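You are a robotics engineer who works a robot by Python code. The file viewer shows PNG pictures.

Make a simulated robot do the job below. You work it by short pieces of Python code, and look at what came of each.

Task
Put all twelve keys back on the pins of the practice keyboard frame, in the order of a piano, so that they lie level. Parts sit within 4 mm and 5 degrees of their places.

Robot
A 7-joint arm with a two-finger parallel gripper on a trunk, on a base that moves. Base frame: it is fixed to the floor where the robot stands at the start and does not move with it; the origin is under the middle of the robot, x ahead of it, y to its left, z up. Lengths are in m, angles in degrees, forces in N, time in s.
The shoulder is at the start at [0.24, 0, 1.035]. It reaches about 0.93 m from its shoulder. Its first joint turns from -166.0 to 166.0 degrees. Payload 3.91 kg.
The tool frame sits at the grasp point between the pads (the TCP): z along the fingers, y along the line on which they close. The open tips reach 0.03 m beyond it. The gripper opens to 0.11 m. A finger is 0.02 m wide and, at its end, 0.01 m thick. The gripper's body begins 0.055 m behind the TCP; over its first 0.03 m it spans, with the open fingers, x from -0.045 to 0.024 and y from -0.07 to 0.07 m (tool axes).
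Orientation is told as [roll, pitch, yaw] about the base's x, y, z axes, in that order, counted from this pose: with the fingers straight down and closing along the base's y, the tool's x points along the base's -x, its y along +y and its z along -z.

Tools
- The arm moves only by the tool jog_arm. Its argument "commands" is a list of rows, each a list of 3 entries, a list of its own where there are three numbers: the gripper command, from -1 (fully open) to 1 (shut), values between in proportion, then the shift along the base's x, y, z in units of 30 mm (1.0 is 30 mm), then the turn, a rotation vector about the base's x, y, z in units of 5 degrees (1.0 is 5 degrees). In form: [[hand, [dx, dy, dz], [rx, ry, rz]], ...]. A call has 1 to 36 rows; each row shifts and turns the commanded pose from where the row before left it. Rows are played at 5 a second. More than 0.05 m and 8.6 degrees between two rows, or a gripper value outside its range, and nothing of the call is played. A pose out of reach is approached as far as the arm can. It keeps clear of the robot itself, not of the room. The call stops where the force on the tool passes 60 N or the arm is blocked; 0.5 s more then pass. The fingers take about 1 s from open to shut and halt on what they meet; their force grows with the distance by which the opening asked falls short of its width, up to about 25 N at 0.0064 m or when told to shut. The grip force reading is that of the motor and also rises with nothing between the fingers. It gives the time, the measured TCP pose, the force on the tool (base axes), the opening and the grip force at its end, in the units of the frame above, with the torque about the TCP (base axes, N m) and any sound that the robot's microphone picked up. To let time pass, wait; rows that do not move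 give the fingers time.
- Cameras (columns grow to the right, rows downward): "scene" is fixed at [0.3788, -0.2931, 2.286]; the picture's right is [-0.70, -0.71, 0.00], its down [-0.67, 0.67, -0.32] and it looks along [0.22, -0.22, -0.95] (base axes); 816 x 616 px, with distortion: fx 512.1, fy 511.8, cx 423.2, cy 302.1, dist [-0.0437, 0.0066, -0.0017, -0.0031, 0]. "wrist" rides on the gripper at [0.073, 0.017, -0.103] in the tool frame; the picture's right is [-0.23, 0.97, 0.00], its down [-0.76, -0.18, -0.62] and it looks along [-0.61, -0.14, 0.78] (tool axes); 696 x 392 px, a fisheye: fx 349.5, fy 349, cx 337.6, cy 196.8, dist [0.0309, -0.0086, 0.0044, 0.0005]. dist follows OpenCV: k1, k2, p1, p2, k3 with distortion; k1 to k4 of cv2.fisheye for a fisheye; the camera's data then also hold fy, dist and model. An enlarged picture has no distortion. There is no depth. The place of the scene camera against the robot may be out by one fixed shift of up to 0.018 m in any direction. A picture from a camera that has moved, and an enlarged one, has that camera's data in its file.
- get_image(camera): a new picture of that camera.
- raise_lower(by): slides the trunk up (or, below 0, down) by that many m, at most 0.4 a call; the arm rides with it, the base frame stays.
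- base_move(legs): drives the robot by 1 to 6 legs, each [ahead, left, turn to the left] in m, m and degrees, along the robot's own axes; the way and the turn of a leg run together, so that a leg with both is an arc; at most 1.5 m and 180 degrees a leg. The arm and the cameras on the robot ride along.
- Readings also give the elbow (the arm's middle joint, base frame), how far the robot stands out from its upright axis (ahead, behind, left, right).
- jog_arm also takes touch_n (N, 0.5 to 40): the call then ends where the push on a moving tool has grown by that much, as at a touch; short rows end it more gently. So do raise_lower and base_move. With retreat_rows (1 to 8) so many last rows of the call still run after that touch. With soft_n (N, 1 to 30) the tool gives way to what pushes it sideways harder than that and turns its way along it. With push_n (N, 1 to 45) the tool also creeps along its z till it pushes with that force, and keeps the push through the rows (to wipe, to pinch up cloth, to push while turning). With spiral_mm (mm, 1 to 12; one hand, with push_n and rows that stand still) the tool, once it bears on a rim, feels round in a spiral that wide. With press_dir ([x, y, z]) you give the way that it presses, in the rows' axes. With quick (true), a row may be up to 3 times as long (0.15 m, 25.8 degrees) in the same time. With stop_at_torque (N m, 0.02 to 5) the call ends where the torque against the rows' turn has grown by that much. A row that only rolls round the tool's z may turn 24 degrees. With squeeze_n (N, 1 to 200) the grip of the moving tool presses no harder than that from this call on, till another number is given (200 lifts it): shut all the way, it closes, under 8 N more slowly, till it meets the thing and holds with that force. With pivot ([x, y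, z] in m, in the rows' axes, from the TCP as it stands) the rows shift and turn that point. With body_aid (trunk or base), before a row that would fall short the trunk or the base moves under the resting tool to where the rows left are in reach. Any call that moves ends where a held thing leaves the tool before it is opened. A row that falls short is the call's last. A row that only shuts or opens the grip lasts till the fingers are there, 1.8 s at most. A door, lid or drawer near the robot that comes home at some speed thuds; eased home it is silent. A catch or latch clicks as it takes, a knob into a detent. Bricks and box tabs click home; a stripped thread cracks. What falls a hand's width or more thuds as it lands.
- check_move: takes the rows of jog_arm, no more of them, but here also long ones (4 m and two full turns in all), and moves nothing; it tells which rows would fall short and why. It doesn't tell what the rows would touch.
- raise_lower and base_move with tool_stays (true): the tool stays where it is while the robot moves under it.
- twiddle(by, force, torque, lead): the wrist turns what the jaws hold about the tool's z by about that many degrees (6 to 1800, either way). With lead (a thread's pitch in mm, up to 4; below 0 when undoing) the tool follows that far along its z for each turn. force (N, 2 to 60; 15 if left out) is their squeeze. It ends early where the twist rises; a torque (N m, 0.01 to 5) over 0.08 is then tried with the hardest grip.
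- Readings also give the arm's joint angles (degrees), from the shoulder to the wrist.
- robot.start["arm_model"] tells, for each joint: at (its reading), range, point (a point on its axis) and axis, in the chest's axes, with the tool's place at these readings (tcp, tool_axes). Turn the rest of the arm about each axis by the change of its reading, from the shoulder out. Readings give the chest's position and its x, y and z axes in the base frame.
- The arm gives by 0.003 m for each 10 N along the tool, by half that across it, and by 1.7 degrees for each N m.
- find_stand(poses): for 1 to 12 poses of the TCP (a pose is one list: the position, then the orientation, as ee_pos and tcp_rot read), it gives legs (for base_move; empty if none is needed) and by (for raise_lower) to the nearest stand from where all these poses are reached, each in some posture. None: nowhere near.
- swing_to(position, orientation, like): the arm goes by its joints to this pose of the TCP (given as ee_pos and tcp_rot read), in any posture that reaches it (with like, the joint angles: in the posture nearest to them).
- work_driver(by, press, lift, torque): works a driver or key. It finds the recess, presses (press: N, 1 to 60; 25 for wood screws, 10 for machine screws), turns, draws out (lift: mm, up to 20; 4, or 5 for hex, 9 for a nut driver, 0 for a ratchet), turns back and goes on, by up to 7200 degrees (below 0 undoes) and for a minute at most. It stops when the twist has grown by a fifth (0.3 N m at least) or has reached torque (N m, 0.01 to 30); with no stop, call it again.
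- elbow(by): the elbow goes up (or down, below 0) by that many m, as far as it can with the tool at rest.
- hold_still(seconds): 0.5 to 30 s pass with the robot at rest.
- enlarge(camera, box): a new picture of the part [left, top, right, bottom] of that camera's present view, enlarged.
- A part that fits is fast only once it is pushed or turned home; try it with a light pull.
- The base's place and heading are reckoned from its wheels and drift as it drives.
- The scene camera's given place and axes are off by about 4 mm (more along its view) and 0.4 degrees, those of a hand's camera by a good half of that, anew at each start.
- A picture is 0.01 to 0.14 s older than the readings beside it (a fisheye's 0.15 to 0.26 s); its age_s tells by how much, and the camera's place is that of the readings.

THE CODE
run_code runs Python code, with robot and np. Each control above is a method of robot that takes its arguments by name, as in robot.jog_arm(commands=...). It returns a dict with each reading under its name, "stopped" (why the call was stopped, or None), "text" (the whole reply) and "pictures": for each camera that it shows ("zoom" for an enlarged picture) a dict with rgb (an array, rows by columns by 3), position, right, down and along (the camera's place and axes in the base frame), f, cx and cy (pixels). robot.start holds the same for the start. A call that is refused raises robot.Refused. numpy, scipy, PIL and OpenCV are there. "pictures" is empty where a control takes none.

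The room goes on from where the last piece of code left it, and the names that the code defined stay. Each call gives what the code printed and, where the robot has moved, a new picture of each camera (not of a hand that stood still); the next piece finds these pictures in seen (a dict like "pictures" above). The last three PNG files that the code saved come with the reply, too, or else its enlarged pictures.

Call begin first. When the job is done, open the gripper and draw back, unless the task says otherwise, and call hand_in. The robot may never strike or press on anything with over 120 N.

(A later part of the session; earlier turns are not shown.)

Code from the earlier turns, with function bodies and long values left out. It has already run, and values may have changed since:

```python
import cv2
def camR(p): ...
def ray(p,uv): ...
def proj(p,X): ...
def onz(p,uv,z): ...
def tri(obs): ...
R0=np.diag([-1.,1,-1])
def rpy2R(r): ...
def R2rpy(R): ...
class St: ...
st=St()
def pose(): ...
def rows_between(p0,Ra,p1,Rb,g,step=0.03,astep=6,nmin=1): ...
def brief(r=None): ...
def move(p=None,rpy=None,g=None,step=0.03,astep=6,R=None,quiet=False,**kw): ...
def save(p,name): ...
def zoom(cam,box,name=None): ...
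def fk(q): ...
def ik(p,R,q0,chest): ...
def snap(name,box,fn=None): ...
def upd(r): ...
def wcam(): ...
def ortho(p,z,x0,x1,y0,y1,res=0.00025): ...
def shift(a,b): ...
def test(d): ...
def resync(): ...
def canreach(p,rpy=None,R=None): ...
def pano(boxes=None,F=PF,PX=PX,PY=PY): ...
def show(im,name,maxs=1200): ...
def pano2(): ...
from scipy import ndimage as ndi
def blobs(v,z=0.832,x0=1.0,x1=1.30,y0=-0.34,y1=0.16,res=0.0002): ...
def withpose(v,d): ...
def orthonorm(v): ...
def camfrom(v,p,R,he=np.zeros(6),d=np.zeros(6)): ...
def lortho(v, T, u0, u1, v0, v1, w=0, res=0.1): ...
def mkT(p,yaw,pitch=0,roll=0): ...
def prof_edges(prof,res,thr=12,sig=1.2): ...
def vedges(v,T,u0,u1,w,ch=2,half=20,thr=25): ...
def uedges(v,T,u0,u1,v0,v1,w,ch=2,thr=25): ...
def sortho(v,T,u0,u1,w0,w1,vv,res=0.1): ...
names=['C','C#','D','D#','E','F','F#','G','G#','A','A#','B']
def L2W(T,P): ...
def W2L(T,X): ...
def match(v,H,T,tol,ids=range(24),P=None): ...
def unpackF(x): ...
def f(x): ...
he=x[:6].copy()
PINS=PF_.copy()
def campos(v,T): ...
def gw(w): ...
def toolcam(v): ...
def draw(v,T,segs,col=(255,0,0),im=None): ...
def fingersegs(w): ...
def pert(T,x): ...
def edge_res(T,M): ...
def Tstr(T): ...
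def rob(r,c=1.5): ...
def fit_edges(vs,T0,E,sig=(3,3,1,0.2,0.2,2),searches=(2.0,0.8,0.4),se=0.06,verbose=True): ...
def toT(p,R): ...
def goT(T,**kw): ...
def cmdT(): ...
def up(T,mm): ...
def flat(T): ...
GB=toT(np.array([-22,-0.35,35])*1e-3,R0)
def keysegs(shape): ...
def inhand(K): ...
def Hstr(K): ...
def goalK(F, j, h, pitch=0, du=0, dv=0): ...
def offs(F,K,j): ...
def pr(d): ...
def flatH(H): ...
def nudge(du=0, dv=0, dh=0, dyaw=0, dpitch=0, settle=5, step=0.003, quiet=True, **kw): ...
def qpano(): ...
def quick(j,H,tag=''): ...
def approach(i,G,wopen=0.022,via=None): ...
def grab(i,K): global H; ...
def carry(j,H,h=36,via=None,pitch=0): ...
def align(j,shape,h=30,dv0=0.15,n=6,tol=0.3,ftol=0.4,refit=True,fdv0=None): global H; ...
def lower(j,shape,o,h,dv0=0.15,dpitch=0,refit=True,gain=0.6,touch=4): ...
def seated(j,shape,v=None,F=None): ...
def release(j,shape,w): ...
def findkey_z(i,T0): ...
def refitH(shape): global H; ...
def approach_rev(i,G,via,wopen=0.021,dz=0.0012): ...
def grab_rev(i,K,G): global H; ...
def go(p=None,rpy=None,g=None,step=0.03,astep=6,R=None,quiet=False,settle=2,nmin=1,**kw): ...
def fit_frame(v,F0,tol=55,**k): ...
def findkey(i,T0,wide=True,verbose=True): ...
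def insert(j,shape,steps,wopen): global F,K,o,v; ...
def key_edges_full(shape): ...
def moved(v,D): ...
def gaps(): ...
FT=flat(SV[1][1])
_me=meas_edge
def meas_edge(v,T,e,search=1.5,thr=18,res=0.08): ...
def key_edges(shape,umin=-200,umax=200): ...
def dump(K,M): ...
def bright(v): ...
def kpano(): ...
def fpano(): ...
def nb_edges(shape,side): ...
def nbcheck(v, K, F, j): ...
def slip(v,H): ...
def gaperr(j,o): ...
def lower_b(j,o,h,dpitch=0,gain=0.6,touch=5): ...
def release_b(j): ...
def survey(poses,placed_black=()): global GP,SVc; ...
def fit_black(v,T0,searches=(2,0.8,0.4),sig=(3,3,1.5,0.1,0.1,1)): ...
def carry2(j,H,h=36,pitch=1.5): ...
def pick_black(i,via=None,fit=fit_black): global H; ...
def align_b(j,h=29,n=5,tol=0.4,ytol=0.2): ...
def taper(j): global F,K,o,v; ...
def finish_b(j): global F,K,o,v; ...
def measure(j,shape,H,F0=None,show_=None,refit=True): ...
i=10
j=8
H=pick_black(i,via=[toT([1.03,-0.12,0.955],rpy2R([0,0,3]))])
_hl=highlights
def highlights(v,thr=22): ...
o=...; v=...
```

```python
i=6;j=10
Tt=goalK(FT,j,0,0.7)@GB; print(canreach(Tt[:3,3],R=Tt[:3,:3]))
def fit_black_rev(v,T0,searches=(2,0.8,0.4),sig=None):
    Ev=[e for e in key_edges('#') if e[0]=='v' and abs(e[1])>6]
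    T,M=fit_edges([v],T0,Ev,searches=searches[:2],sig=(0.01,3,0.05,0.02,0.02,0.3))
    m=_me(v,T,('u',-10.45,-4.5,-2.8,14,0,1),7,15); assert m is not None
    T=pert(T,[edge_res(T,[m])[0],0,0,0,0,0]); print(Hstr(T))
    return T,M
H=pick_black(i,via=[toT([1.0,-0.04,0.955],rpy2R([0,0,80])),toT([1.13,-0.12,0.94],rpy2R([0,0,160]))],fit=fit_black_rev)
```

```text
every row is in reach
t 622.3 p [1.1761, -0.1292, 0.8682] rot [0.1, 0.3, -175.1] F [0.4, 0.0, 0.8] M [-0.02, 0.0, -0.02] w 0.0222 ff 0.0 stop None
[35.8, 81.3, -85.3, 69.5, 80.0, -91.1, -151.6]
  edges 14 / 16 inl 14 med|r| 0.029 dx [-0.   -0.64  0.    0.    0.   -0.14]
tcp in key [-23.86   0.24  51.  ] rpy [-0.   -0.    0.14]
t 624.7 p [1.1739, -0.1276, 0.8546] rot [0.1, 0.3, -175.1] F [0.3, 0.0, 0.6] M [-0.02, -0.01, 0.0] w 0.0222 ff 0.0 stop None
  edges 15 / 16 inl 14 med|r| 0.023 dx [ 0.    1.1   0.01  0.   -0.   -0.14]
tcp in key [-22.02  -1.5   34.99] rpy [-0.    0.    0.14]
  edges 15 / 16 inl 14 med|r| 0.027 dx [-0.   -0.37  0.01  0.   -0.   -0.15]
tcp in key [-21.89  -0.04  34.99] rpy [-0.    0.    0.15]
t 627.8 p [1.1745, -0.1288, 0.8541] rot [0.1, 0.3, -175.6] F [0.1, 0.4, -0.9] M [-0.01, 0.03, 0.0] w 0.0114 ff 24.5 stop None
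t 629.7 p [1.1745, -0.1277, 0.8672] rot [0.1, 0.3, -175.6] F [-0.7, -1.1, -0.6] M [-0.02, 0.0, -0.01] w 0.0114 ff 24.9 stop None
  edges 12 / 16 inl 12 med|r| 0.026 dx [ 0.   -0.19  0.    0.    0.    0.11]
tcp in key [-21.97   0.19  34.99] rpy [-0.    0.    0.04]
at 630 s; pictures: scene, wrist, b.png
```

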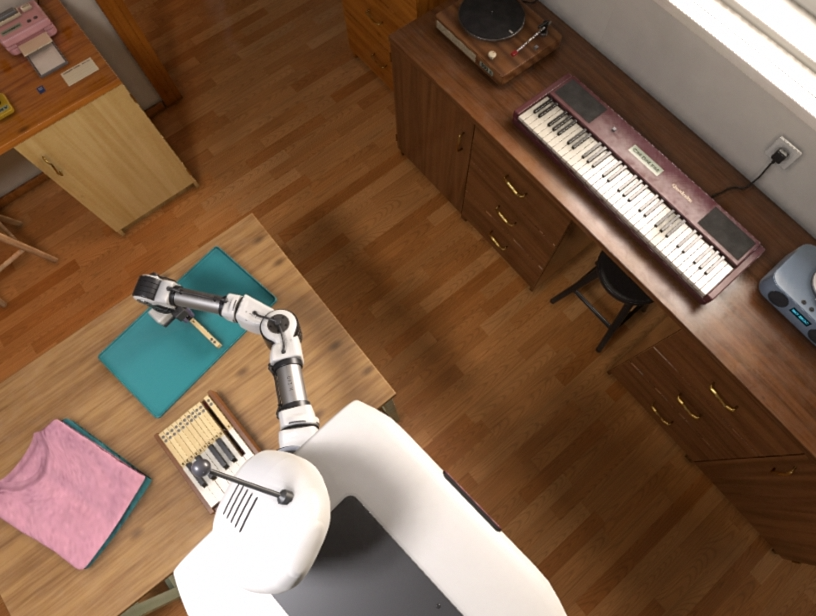

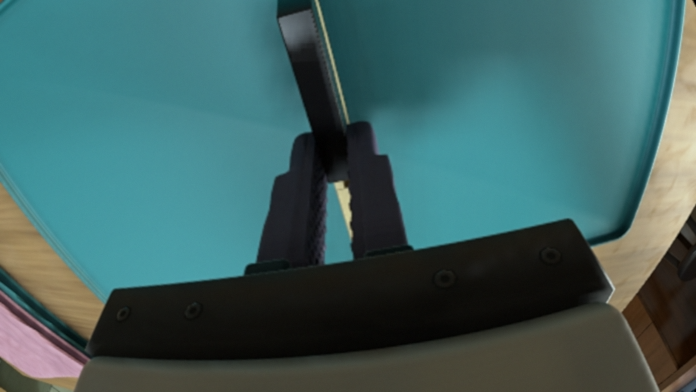

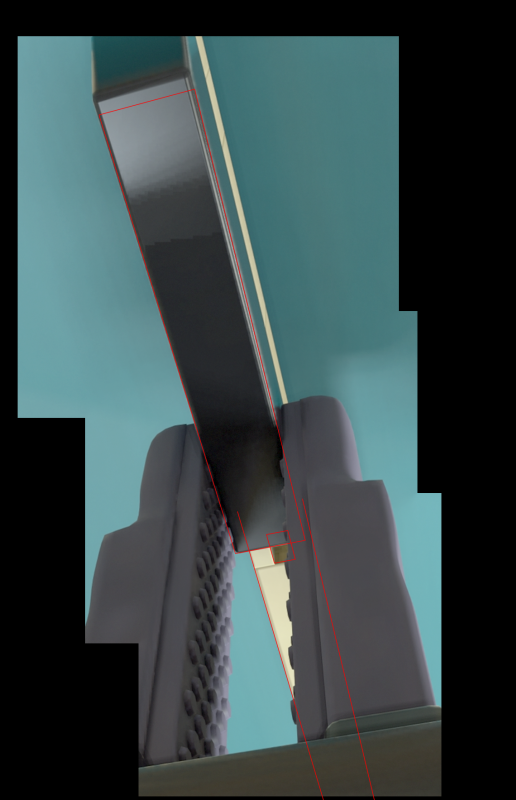

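```python
goT(up(cmdT(),50),step=0.015,settle=0,quiet=True)
for p,y_ in (([1.16,-0.11,0.93],130),([1.15,-0.09,0.93],60),([1.14,-0.08,0.93],0)):
    c=canreach(p,[0,0,y_]); assert 'every' in c,c
    r=go(p,[0,0,y_],astep=5,settle=0,quiet=True); assert not r['stopped']
go([1.14,-0.08,0.885],[0,0,0],step=0.015,settle=5)
v=kpano(); H0=np.linalg.inv(toT(np.array([-20,-0.2,32.3])*1e-3,R0))
show(draw(bright(v),cmdT()@H0,keysegs('#')),'a.png',1200)
K,M=fit_black(v,cmdT()@H0,sig=(2,1,2,0.05,0.2,0.5)); dump(K,M); H=inhand(K)
show(draw(bright(v),K,keysegs('#')),'a.png',1200)
```

```text
t 641.5 p [1.139, -0.079, 0.8793] rot [-0.1, -0.1, 0.0] F [-0.2, -0.8, 0.5] M [0.01, 0.03, 0.0] w 0.0114 ff 25.4 stop None
  edges 16 / 23 inl 15 med|r| 0.013 dx [-0.24  0.04  0.31 -0.   -0.01  0.02]
tcp in key [-19.77  -0.16  31.99] rpy [ 0.    0.01 -0.11] u-edges [-10, -81, -81]
('v', -6.25, 5.0, 11.0, 0.0, 0.0, 1.0) 124 0.03
('v', -6.25, 12.0, 18.0, 0.0, 0.0, 1.0) 130 0.02
('v', -6.25, 19.0, 25.0, 0.0, 0.0, 1.0) 135 0.02
('v', -6.25, 26.0, 32.0, 0.0, 0.0, 1.0) 139 0.01
('v', -6.25, 33.0, 39.0, 0.0, 0.0, 1.0) 156 -0.0
('v', -6.25, 40.0, 46.0, 0.0, 0.0, 1.0) 29 -0.03
('v', 6.25, -76.0, -70.0, -17.9, 0.0, -1.0) 63 0.01
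('v', 6.25, -68.0, -62.0, -17.9, 0.0, -1.0) 59 0.0
('v', 6.25, -60.0, -54.0, -17.9, 0.0, -1.0) 59 0.0
('v', 6.25, -52.0, -46.0, -17.9, 0.0, -1.0) 61 -0.0
('v', 6.25, -44.0, -38.0, -17.9, 0.0, -1.0) 62 -0.01
('v', 6.25, -36.0, -30.0, -17.9, 0.0, -1.0) 61 -0.02
('v', -2.1, 0.6, 2.8, 0.0, 0.0, -1.0) 37 -0.29
('u', -10.45, -5.0, -3.0, 14.0, 0.0, 1.0) 59 0.0
('u', -80.85, -4.0, 0.0, 14.0, 0.0, 1.0) 18 0.04
('u', -80.85, 0.0, 4.0, 14.0, 0.0, 1.0) 25 -0.05
at 642 s; pictures: scene, wrist, a.png
```

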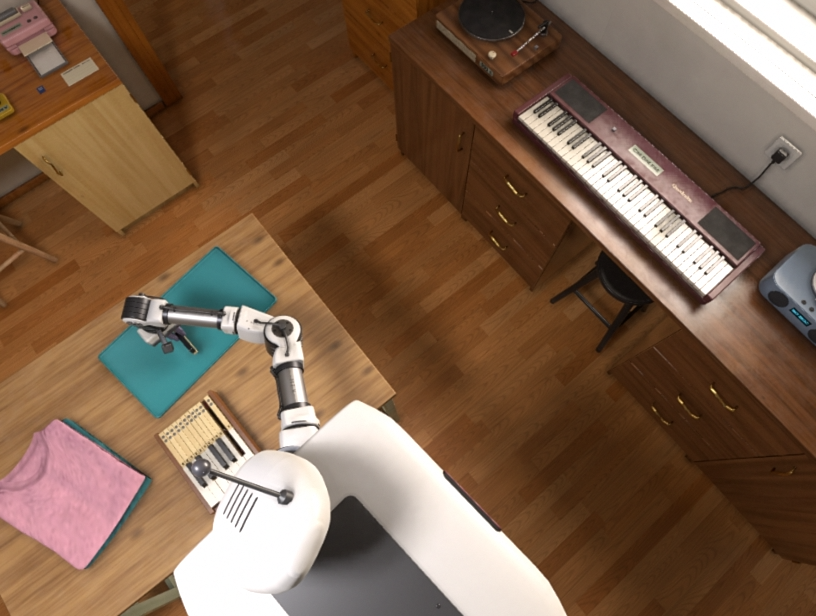

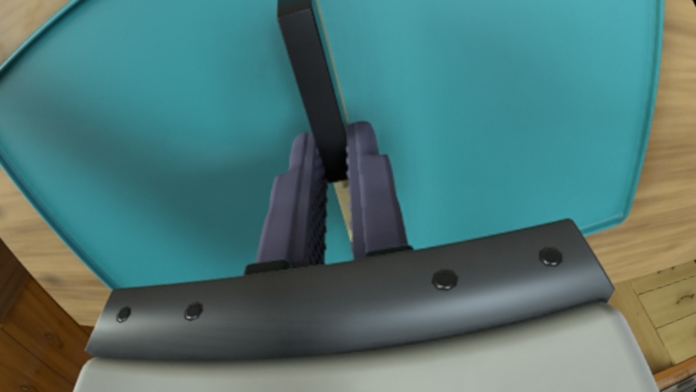

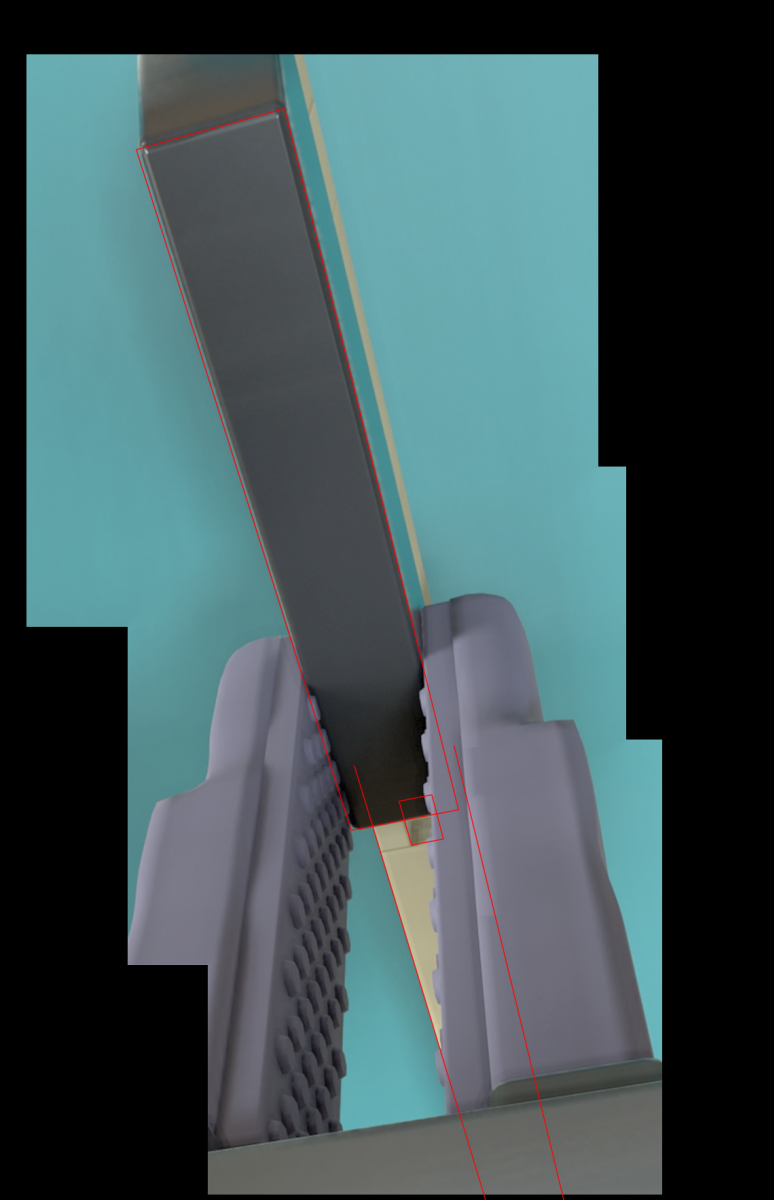

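```python
carry2(j,H,h=40); print(st.r['joint angles'])
taper(j)
```

```text
t 647.8 p [0.8155, -0.0065, 0.9221] rot [0.3, -1.4, -2.3] F [0.4, -0.9, -0.3] M [0.0, 0.0, -0.03] w 0.0114 ff 24.8 stop None
[49.3, 85.6, -86.1, 144.7, 89.2, -95.9, 97.5]
  pins [3, 4, 5, 6, 7] rms px 0.57 dx [ 0.68 -0.37  1.11 -0.01  0.   -0.06]
   du=-0.14 dv=0.37 h=38.88 front_dv=0.29 front_h=36.97 roll=0.01 pitch=1.50 yaw=0.06
    L clear front/mid/rear [0.9  0.54 0.09] n 15 moved dv -0.37 yaw -0.17
    R clear front/mid/rear [1.02 1.   0.98] n 9 moved dv -0.34 yaw -0.13
    slip check [('v', 12, 0.04), ('v', 19, 0.03), ('v', 26, 0.02), ('v', 33, 0.0), ('v', 40, -0.04), ('u', -10, 0.16), ('u', -81, 0.17), ('u', -81, 0.12)]
    ev 0.38 ey 0.11
  pins [3, 4, 5, 6, 7, 8] rms px 0.45 dx [-0.01 -0.94  1.41 -0.04 -0.    0.27]
   du=0.53 dv=0.56 h=28.68 front_dv=1.05 front_h=26.77 roll=0.04 pitch=1.50 yaw=-0.39
    L clear front/mid/rear [-0.03  0.33  0.8 ] n 15 moved dv -0.40 yaw -0.14
    R clear front/mid/rear [1.92 1.23 0.34] n 9 moved dv -0.38 yaw -0.13
    slip check [('v', 5, 0.05), ('v', 12, 0.04), ('v', 19, 0.03), ('v', 26, 0.02), ('v', 33, 0.01), ('u', -10, 0.14), ('u', -81, 0.17), ('u', -81, 0.12)]
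    ev 0.60 ey -0.35
  pins [3, 4, 5, 6, 7, 8] rms px 0.3 dx [ 0.76 -0.57  1.54  0.01 -0.   -0.21]
   du=0.11 dv=-0.11 h=28.76 front_dv=-0.46 front_h=26.85 roll=-0.01 pitch=1.50 yaw=0.28
    L clear front/mid/rear [1.5  1.11 0.6 ] n 15 moved dv -0.29 yaw 0.01
    R clear front/mid/rear [0.35 0.33 0.3 ] n 9 moved dv -0.15 yaw 0.09
    slip check [('v', 5, 0.04), ('v', 12, 0.04), ('v', 19, 0.02), ('v', 26, 0.01), ('v', 33, 0.0), ('u', -10, 0.14), ('u', -81, 0.18), ('u', -81, 0.12)]
    ev -0.24 ey 0.12
t 655.2 p [0.8142, -0.0062, 0.9076] rot [-0.2, -1.6, -2.2] F [0.4, 0.6, -0.6] M [-0.01, 0.0, -0.01] w 0.0114 ff 24.5 stop None
  pins [4, 5, 6, 7, 8] rms px 0.4 dx [ 0.12 -0.94  1.13  0.03 -0.   -0.19]
   du=0.73 dv=0.24 h=24.22 front_dv=-0.09 front_h=22.32 roll=-0.03 pitch=1.50 yaw=0.26
    L clear front/mid/rear [1.12 0.73 0.23] n 13 moved dv -0.32 yaw 0.00
    R clear front/mid/rear [0.77 0.75 0.72] n 9 moved dv -0.22 yaw 0.08
    slip check [('v', 5, 0.04), ('v', 12, 0.03), ('v', 19, 0.02), ('v', 26, 0.01), ('v', 33, -0.0), ('u', -10, 0.14), ('u', -81, 0.18), ('u', -81, 0.13)]
    ev 0.16 ey 0.12
at 655 s; pictures: scene, wrist, a.png
```

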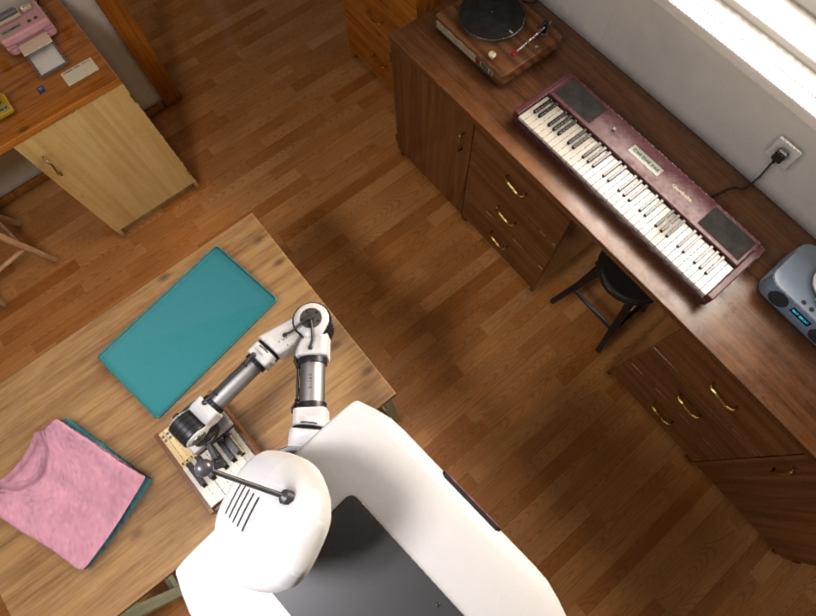

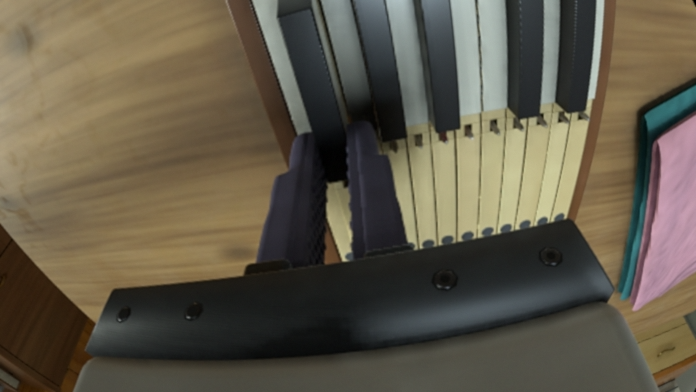

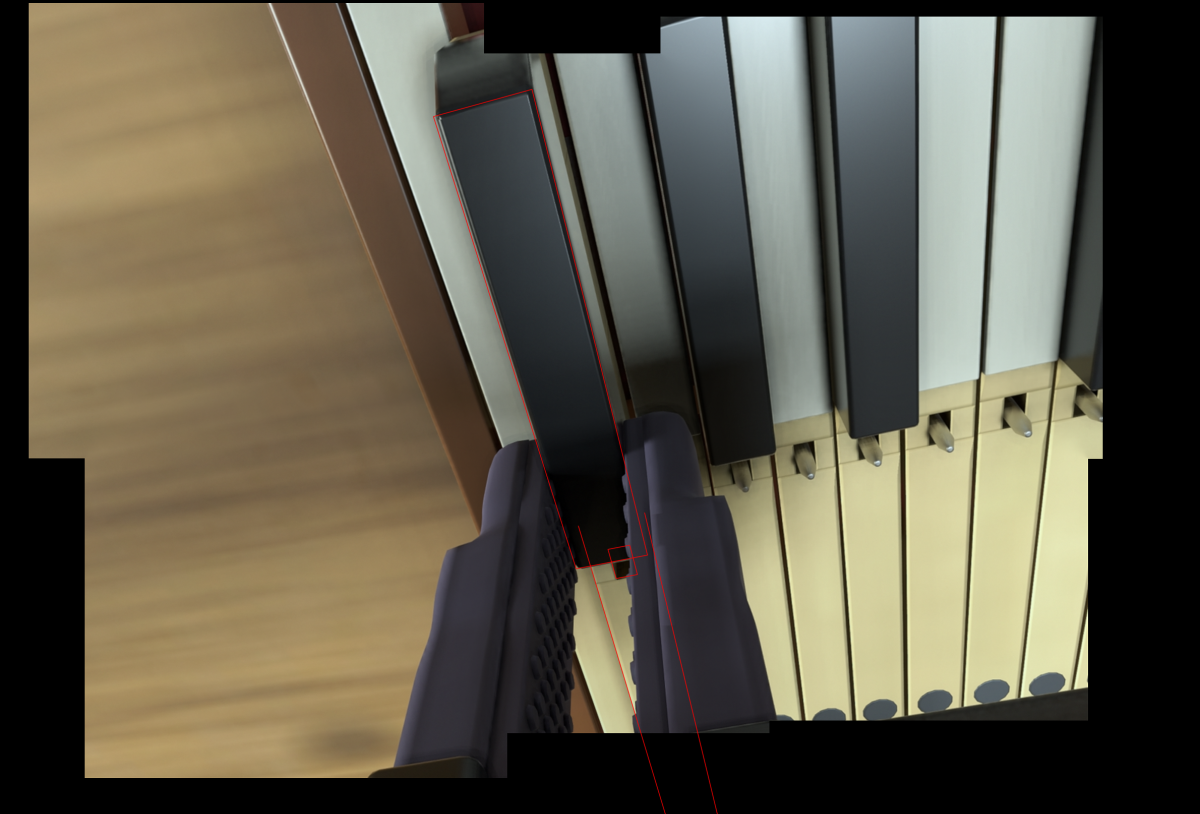

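```python
for h,dp,g_ in ((19.5,0,0.4),(13,0,0.4),(7,0,0.4),(3.2,-0.6,0.4)):
    if not o['ok']: break
    v,K,F,o=lower_b(j,o,h,dpitch=dp,gain=g_)
show(v,'a.png',1200)
if o['ok']: release_b(j)
else: print('HALTED')
```

```text
ev 0.16 ey 0.12
t 657.4 p [0.8133, -0.0071, 0.9019] rot [-0.2, -1.6, -2.2] F [-0.9, -0.7, -1.2] M [0.0, 0.04, 0.01] w 0.0114 ff 25.2 stop None
  pins [4, 5, 6, 7, 8] rms px 0.36 dx [ 0.07 -1.06  1.77  0.03 -0.   -0.18]
   du=0.55 dv=0.30 h=18.87 front_dv=-0.02 front_h=16.96 roll=-0.03 pitch=1.50 yaw=0.26
    L clear front/mid/rear [1.11 0.75 0.29] n 11 moved dv -0.23 yaw 0.01
    R clear front/mid/rear [0.74 0.72 0.69] n 9 moved dv -0.13 yaw 0.07
    slip check [('v', 5, 0.04), ('v', 12, 0.03), ('v', 19, 0.02), ('v', 26, 0.01), ('v', 33, -0.01), ('u', -10, 0.13), ('u', -81, 0.18), ('u', -81, 0.13)]
    ev 0.13 ey 0.11
    ev 0.13 ey 0.11
t 659.8 p [0.8144, -0.0067, 0.8975] rot [-0.2, -1.6, -2.2] F [-0.3, 0.5, -0.1] M [-0.02, -0.01, 0.0] w 0.0114 ff 25.0 stop None
  pins [4, 5, 6, 7, 8] rms px 0.86 dx [-0.4  -1.32  2.64  0.02 -0.   -0.29]
   du=1.15 dv=0.57 h=12.11 front_dv=0.09 front_h=10.20 roll=-0.02 pitch=1.50 yaw=0.37
    L clear front/mid/rear [1.2  0.8  0.29] n 11 moved dv 0.08 yaw 0.10
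    R clear front/mid/rear [0.51 0.51 0.51] n 9 moved dv 0.35 yaw 0.17
    slip check [('v', 5, 0.04), ('v', 12, 0.03), ('v', 19, 0.02), ('v', 26, 0.01), ('v', 33, -0.01), ('u', -10, 0.13), ('u', -81, 0.18), ('u', -81, 0.13)]
    ev 0.00 ey 0.13
    ev 0.00 ey 0.13
t 662.2 p [0.8133, -0.0062, 0.8921] rot [-0.2, -1.6, -2.2] F [0.0, -0.2, -1.0] M [0.0, 0.01, -0.02] w 0.0114 ff 25.0 stop None
  pins [4, 5, 6, 7] rms px 0.32 dx [-0.51 -1.29  2.23  0.02 -0.   -0.25]
   du=0.83 dv=0.53 h=7.42 front_dv=0.11 front_h=5.51 roll=-0.02 pitch=1.50 yaw=0.33
    L clear front/mid/rear [1.19 0.82 0.35] n 12 moved dv 0.06 yaw 0.08
    R clear front/mid/rear [0.55 0.59 0.63] n 9 moved dv 0.23 yaw 0.11
    slip check [('v', 5, 0.05), ('v', 12, 0.03), ('v', 19, 0.02), ('v', 26, 0.01), ('v', 33, -0.01), ('u', -10, 0.13), ('u', -81, 0.18), ('u', -81, 0.13)]
    ev 0.03 ey 0.13
    ev 0.03 ey 0.13
t 664.4 p [0.8124, -0.0064, 0.8884] rot [0.3, -1.2, -2.2] F [-0.3, 0.0, -0.5] M [0.03, 0.03, 0.01] w 0.0114 ff 25.0 stop None
  pins [4, 5, 6, 8] rms px 1.33 dx [-0.68 -1.09  1.99  0.   -0.   -0.2 ]
   du=0.50 dv=0.33 h=3.42 front_dv=-0.02 front_h=2.27 roll=-0.00 pitch=0.90 yaw=0.27
    L clear front/mid/rear [1.29 0.91 0.43] n 12 moved dv -0.04 yaw 0.02
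    R clear front/mid/rear [ 0.04 -0.03 -0.12] n 8 moved dv 0.65 yaw 0.12
    slip check [('v', 5, 0.06), ('v', 12, 0.05), ('v', 19, 0.04), ('v', 26, 0.03), ('v', 33, 0.02), ('u', -10, 0.09), ('u', -10, -0.0), ('u', -81, 0.17), ('u', -81, 0.12)]
    ev -0.32 ey 0.10
t 666.6 p [0.8123, -0.0064, 0.8879] rot [0.3, -1.2, -2.2] F [0.2, 0.6, -0.3] M [0.04, -0.02, -0.03] w 0.0154 ff 0.0 stop None
at 669 s; pictures: scene, wrist, a.png
```

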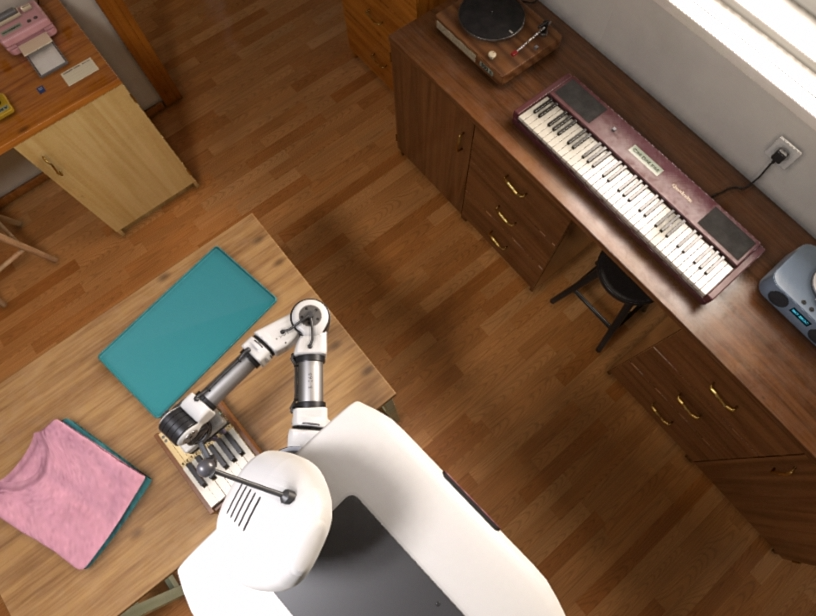

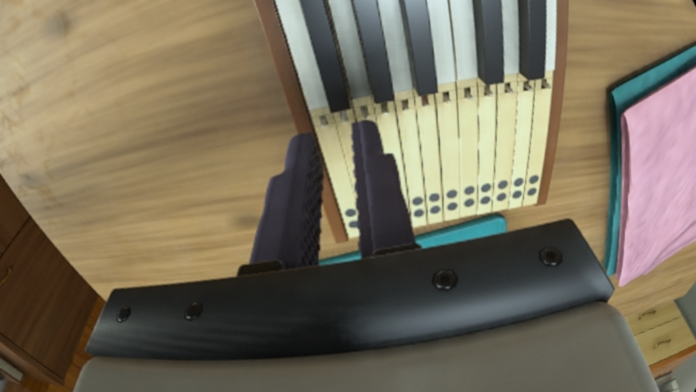

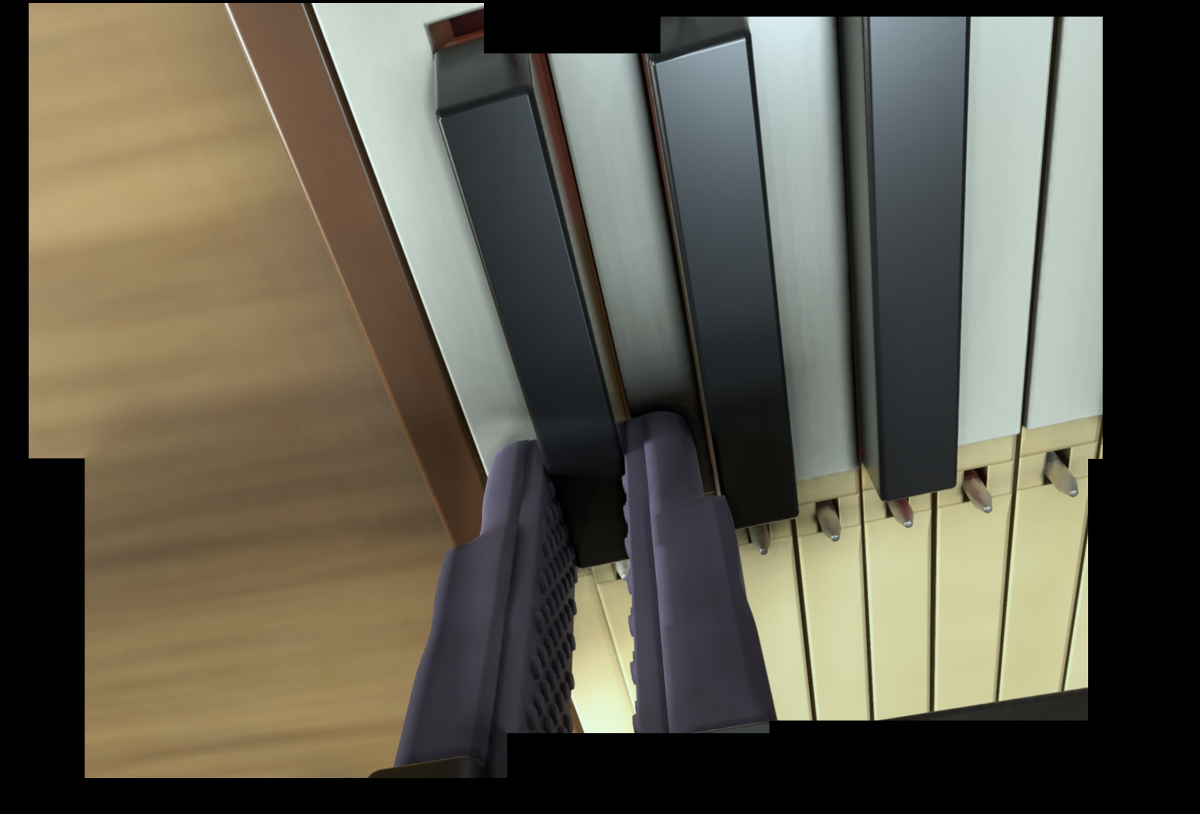

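```python
EV=[]
for p,o_ in (([0.84,0.05,0.965],[0,5,-2]),([0.80,0.07,0.98],[0,20,-2]),([0.81,0.02,0.965],[0,0,80]),([0.88,0.0,0.96],[0,0,90]),([0.95,0.05,0.96],[0,0,170]),([0.86,0.06,0.96],[0,0,178])):
    c=canreach(p,o_)
    if 'every' not in c: print(p,o_,c); continue
    r=go(p,o_,g=-1,settle=5,quiet=True); assert not r['stopped']
    v=pano2(); v=camfrom(v,*v['cmd'],he)
    try: F,m=fit_frame(v,FT,ids=range(12),thr=10,tol=40,sig=(3,3,2,0.1,0.1,0.3))
    except Exception as e: print('fit failed',e); F=FT
    EV.append((v,F))
ims=[cv2.resize(v['rgb'],(660,511),interpolation=cv2.INTER_AREA) for v,F in EV]
while len(ims)%3: ims.append(ims[0]*0)
show(np.vstack([np.hstack(ims[k:k+3]) for k in range(0,len(ims),3)]),'a.png',2000)
show(np.hstack([lortho(v,F,-160,125,-100,100,-7,0.4) for v,F in EV]),'b.png',2400)
```

```text
pins [0, 1, 2, 3, 4, 5, 6, 7, 8, 9, 10, 11] rms px 0.34 dx [-0.59 -1.38  0.77  0.04  0.    0.08]
  pins [0, 1, 2, 3, 4, 5, 6, 7, 8, 9, 10, 11] rms px 0.53 dx [-1.05 -0.9   1.11  0.07  0.    0.05]
  pins [0, 1, 2, 3, 4, 5, 6, 7, 8, 9, 10, 11] rms px 0.43 dx [-0.14 -1.33  2.31 -0.04 -0.    0.19]
  pins [2, 3, 4, 5, 6, 7, 8, 9, 10, 11] rms px 0.41 dx [ 0.69 -1.2   2.55 -0.03  0.   -0.01]
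  pins [1, 2, 3, 4, 5, 6, 7, 8, 9, 10, 11] rms px 0.27 dx [ 1.3  -2.78  1.75  0.01  0.    0.28]
  pins [0, 1, 2, 3, 4, 5, 6, 7, 8, 9, 10] rms px 0.37 dx [ 0.64 -1.35  1.9  -0.02 -0.    0.17]
at 684 s; pictures: scene, wrist, a.png
```

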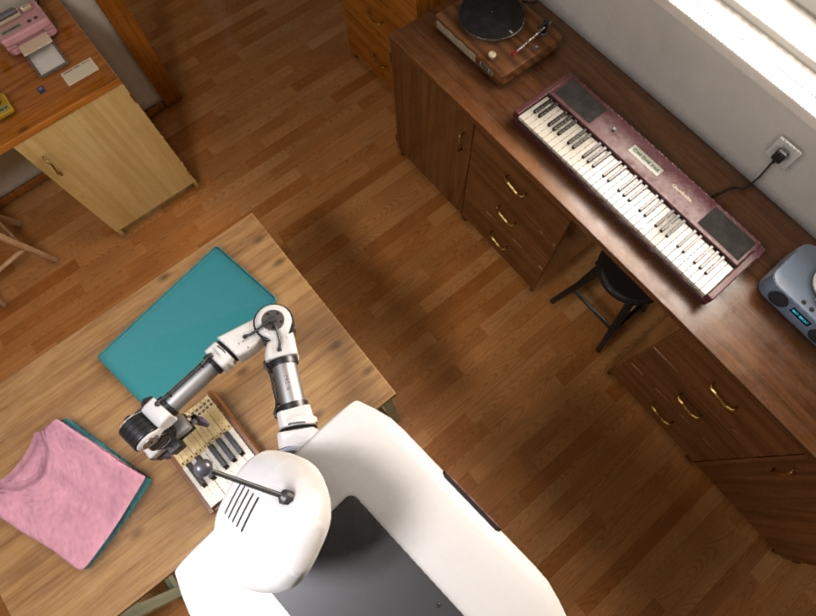

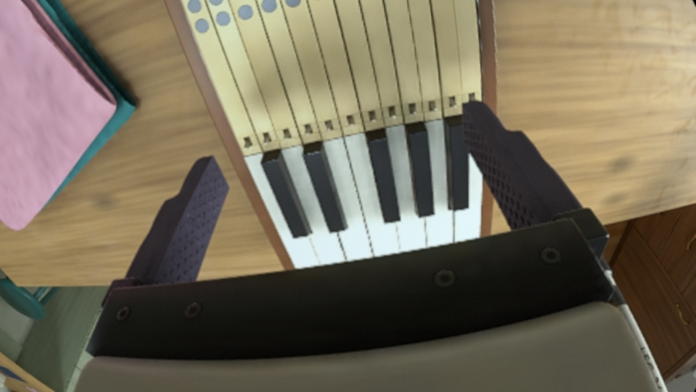

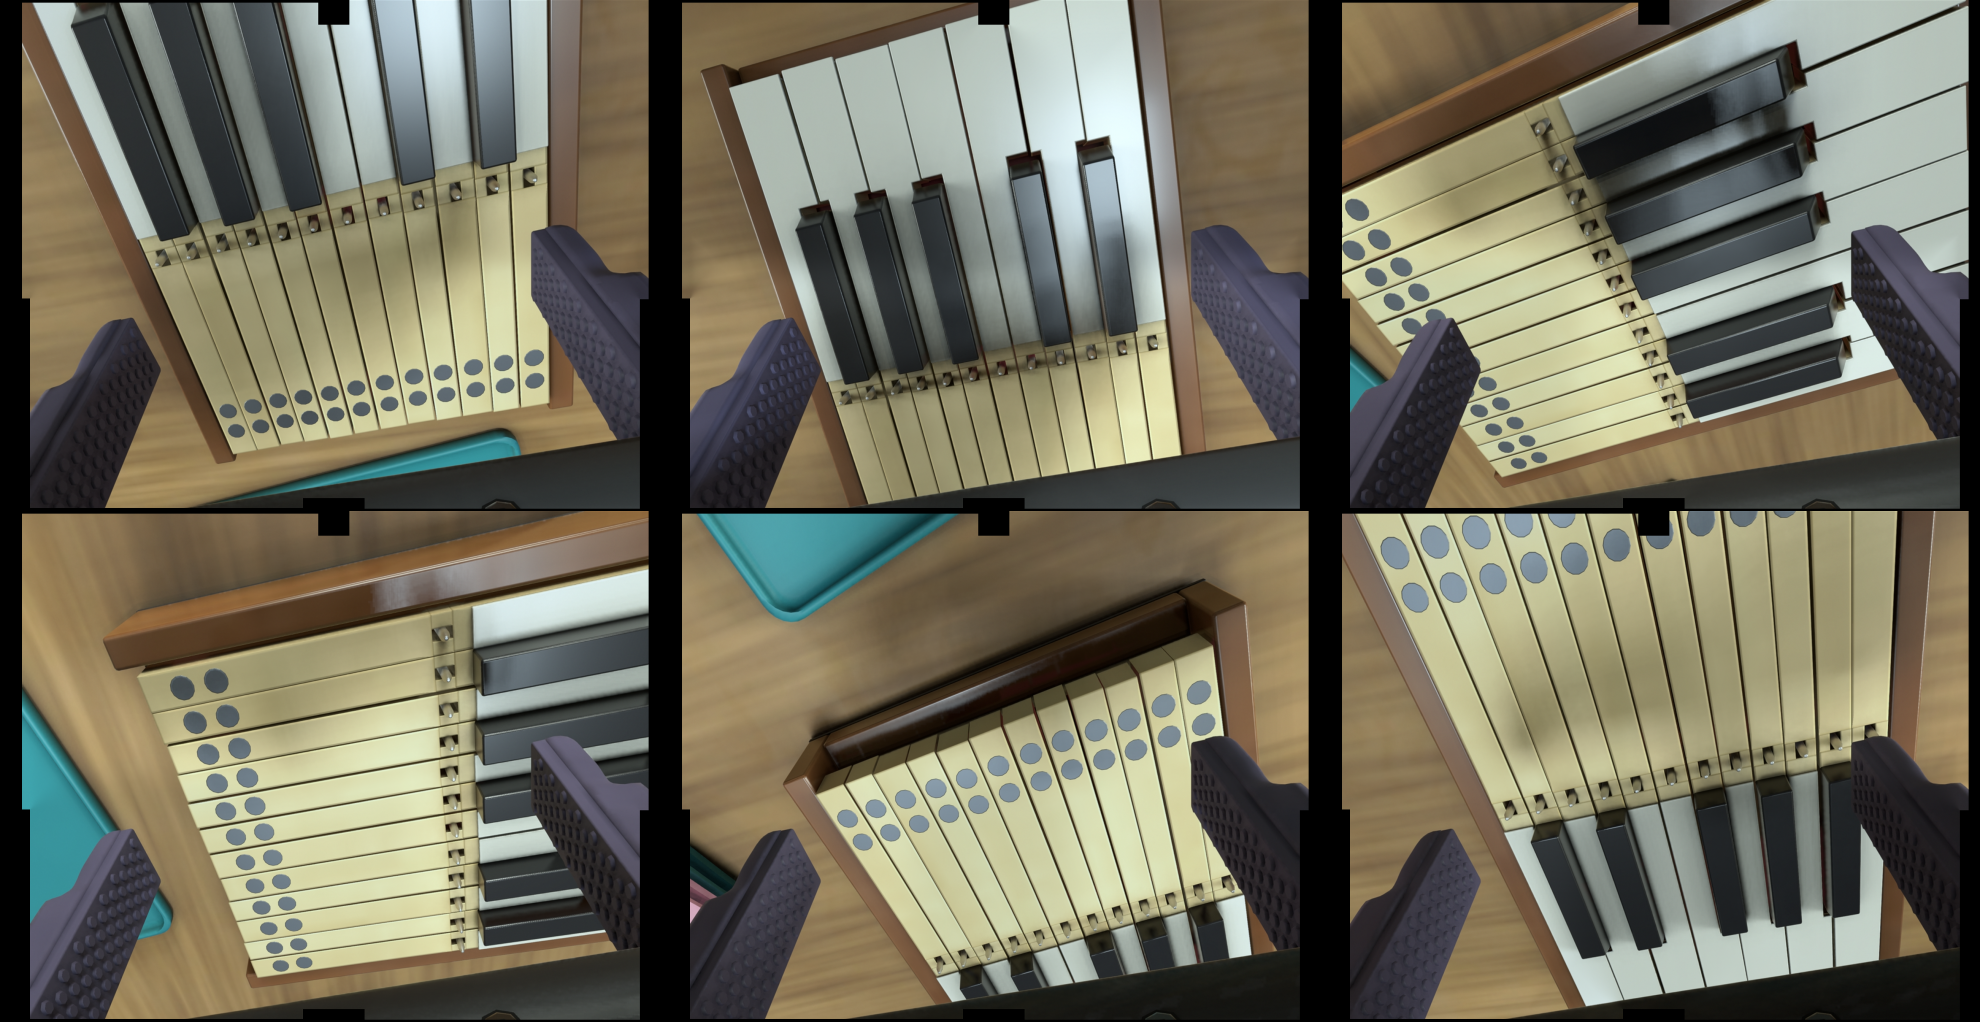

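```python
EVc=[moved(v,FT@np.linalg.inv(F)) for v,F in EV]
def dotuv(v,u,vv):
    res=0.1; im=lortho(v,FT,u-7,u+7,vv-6,vv+6,-7.7,res).astype(float)
    if (im.sum(2)==0).mean()>0.001: return None
    m=ndi.binary_opening((im[...,0]-im[...,2])/(im[...,0]+im[...,2]+10)<0.03,iterations=4); lab,n=ndi.label(m); l=lab[70,60]
    if l==0: return None
    a=lab==l; A=a.sum()*res*res
    if not 50<A<72: return None
    c=ndi.center_of_mass(a); return proj(v,L2W(FT,[u+7-c[0]*res,vv+6-c[1]*res,-7.7]))[0]
for j_ in range(12):
    out=[]
    for u in (82.5,95.5):
        ob=[(v,uv) for v in EVc for uv in [dotuv(v,u,PINS[j_,1]+0.6)] if uv is not None]
        X,_=tri(ob); out.append(W2L(FT,X)[0]-[u,PINS[j_,1],-8])
    print(names[j_],len(ob),'rear weights du,dv,dh',np.round(np.mean(out,0),2))
for j_ in (0,2,4,5,7,9,11):
    K_,M=fit_edges(EVc,goalK(FT,j_,0.0),key_edges_full(names[j_]),searches=(1.2,0.7,0.4),sig=(2,1,2,0.1,1,0.5),verbose=False); print(names[j_],len(M),end=''); pr(offs(FT,K_,j_))
show(np.hstack([lortho(EVc[1],FT,-160,125,-100,100,-7,0.3),lortho(EVc[0],FT,-160,125,-100,100,-7,0.3)]),'a.png',1400)
```

```text
C 5 rear weights du,dv,dh [0.54 0.32 0.51]
C# 5 rear weights du,dv,dh [0.37 0.24 0.51]
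D 4 rear weights du,dv,dh [-0.21  0.68  0.47]
D# 4 rear weights du,dv,dh [-0.26  0.79  0.45]
E 3 rear weights du,dv,dh [-0.86  0.88  0.41]
F 3 rear weights du,dv,dh [-0.36  1.22  0.34]
F# 3 rear weights du,dv,dh [-0.14  0.88  0.33]
G 3 rear weights du,dv,dh [0.27 0.55 0.32]
G# 4 rear weights du,dv,dh [-0.3   0.27  0.32]
A 4 rear weights du,dv,dh [-0.87  0.49  0.31]
A# 3 rear weights du,dv,dh [-0.16  0.22  0.28]
B 3 rear weights du,dv,dh [-0.02  0.81  0.26]
C 184   du=0.91 dv=0.25 h=-0.16 front_dv=-0.30 front_h=0.13 roll=0.11 pitch=-0.14 yaw=0.27
D 202   du=0.02 dv=0.49 h=-0.08 front_dv=0.20 front_h=0.05 roll=-0.01 pitch=-0.06 yaw=0.14
E 231   du=-0.58 dv=0.40 h=0.01 front_dv=-0.25 front_h=-0.13 roll=-0.09 pitch=0.07 yaw=0.31
F 228   du=-0.03 dv=0.56 h=0.01 front_dv=-0.32 front_h=-0.19 roll=-0.02 pitch=0.10 yaw=0.43
G 217   du=0.61 dv=0.36 h=0.00 front_dv=0.07 front_h=-0.33 roll=-0.07 pitch=0.16 yaw=0.14
A 200   du=-0.55 dv=0.43 h=0.10 front_dv=0.46 front_h=-0.10 roll=-0.13 pitch=0.10 yaw=-0.02
B 179   du=0.39 dv=0.37 h=-0.28 front_dv=-0.10 front_h=-0.72 roll=-0.02 pitch=0.21 yaw=0.23
at 684 s; pictures: a.png
```

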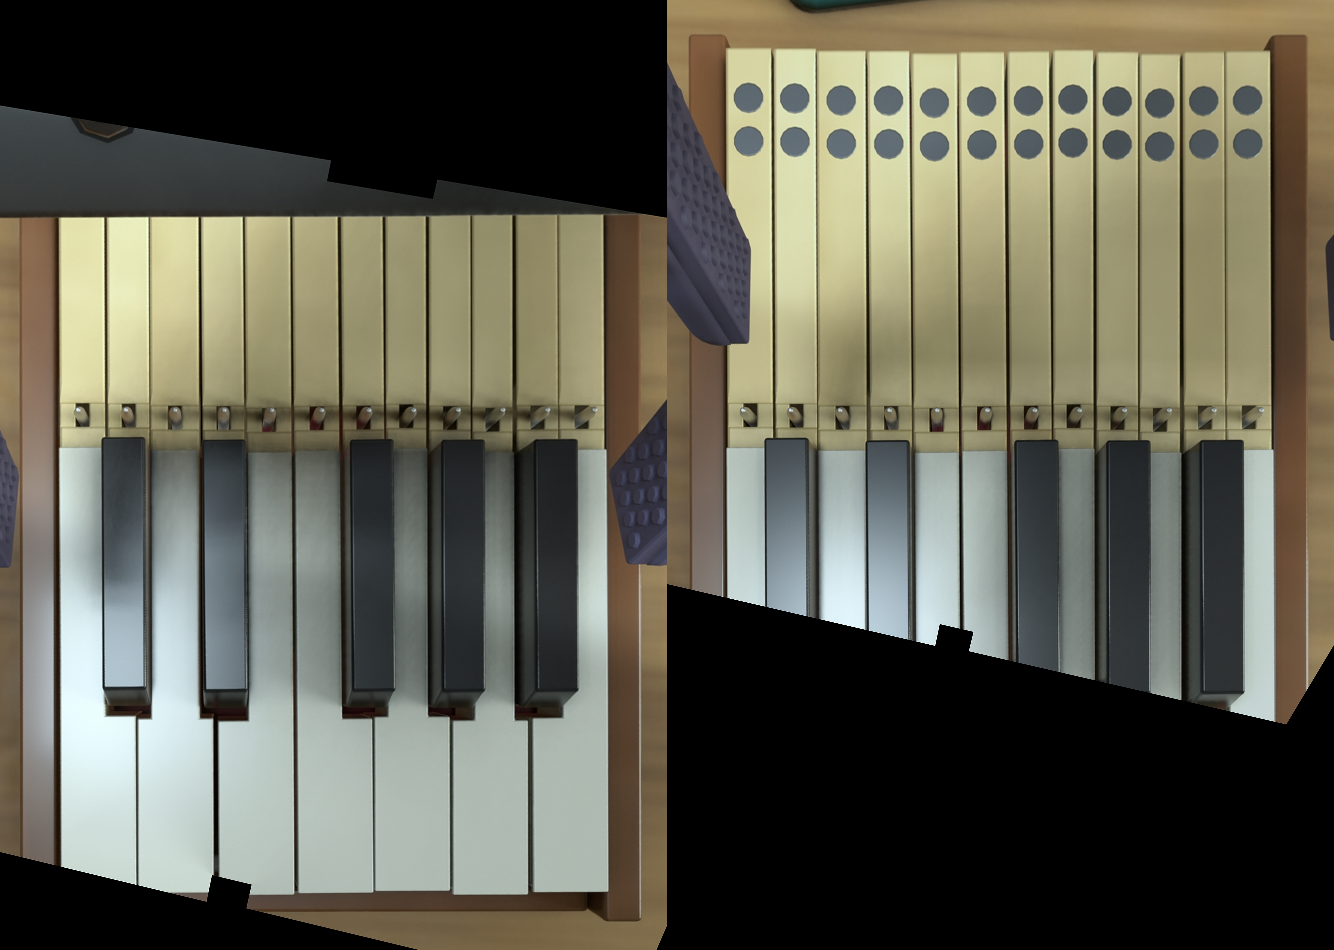

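```python
print(canreach([0.86,0.0,1.06],[0,0,90]))
print(st.cp)
```

```text
every row is in reach
[0.86 0.06 0.96]
at 684 s; pictures: scene, wrist
```

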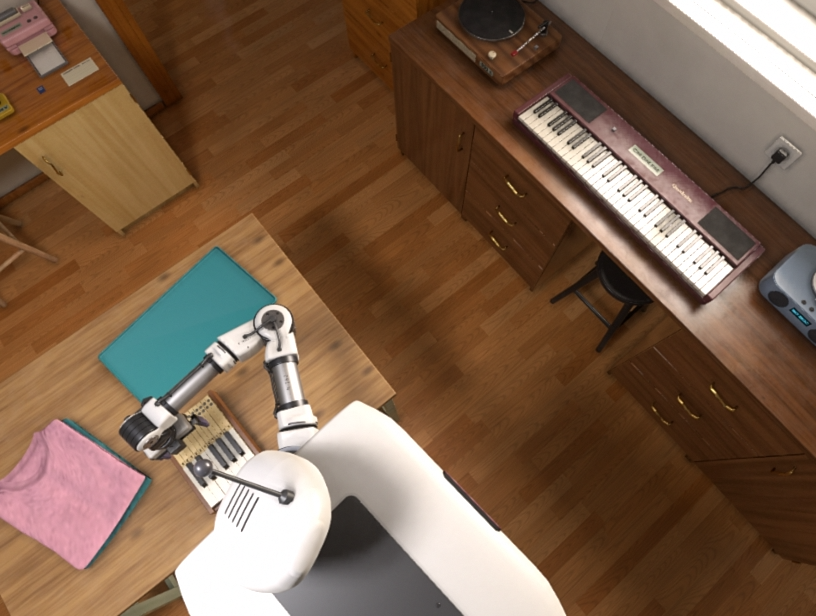

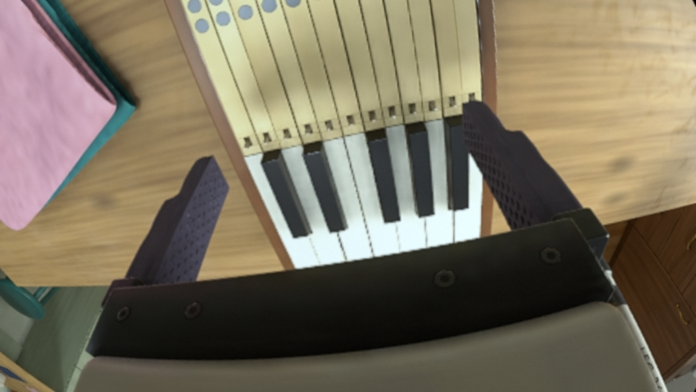

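```python
r=go([0.86,0.06,1.06],[0,0,178])
r=go([0.86,0.0,1.08],[0,0,90])
print(canreach([0.86,-0.2,1.10],[0,0,45]))
```

```text
t 685.7 p [0.8595, 0.061, 1.0544] rot [0.1, 0.3, 177.7] F [-0.8, -0.6, -0.3] M [0.02, -0.05, 0.0] w 0.1095 ff 0.1 stop None
t 689.2 p [0.8614, 0.002, 1.0749] rot [-0.2, 0.0, 89.8] F [0.1, -0.2, 0.2] M [0.01, 0.0, 0.01] w 0.1095 ff 0.1 stop None
every row is in reach
at 689 s; pictures: scene, wrist
```

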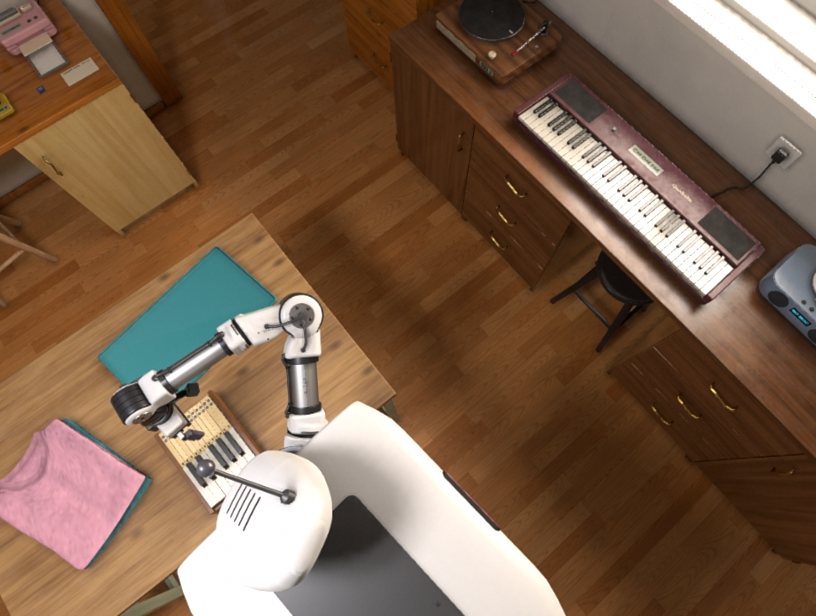

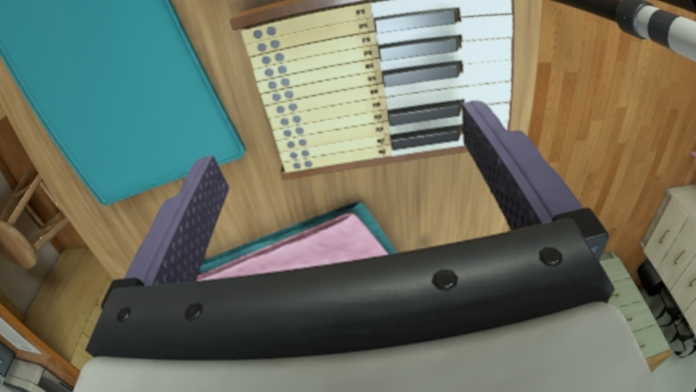

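```python
r=go([0.86,-0.2,1.10],[0,0,45])
r=robot.base_move(legs=[[-0.25,0,0]])
print(r['text'])
zoom('scene',[145,380,285,520],'a.png')
```

```text
t 691.4 p [0.8603, -0.1959, 1.0941] rot [0.4, -0.3, 44.9] F [0.5, 0.4, -0.7] M [0.01, 0.01, -0.03] w 0.1095 ff 0.0 stop None
time_s: 693.5
ee_pos: [0.6099, -0.1948, 1.0939]
tcp_rot: [0.2, -0.2, 45.2]
contact_force: [-0.5, 0.7, -0.2]
moment: [0.02, 0.01, -0.01]
gripper_width: 0.1095
finger_force: 0.1
joint angles: [83.8, 107.0, -63.1, 128.0, 120.4, -99.0, 6.0]
elbow: [0.3638, -0.4522, 1.2251]
trunk travel left (down, up): [-0.618, 0.064]
robot x, y, heading: [0.0523, -0.1185, 0.1]
stands out: [0.611, 0.34, 0.34, 0.408]
chest position: [0.1952, -0.1186, 1.1034]
chest axes: [[1.0, 0.0051, 0.0005], [-0.0051, 1.0, 0.0], [-0.0005, 0.0, 1.0]]
at 694 s; pictures: scene, wrist, a.png
```

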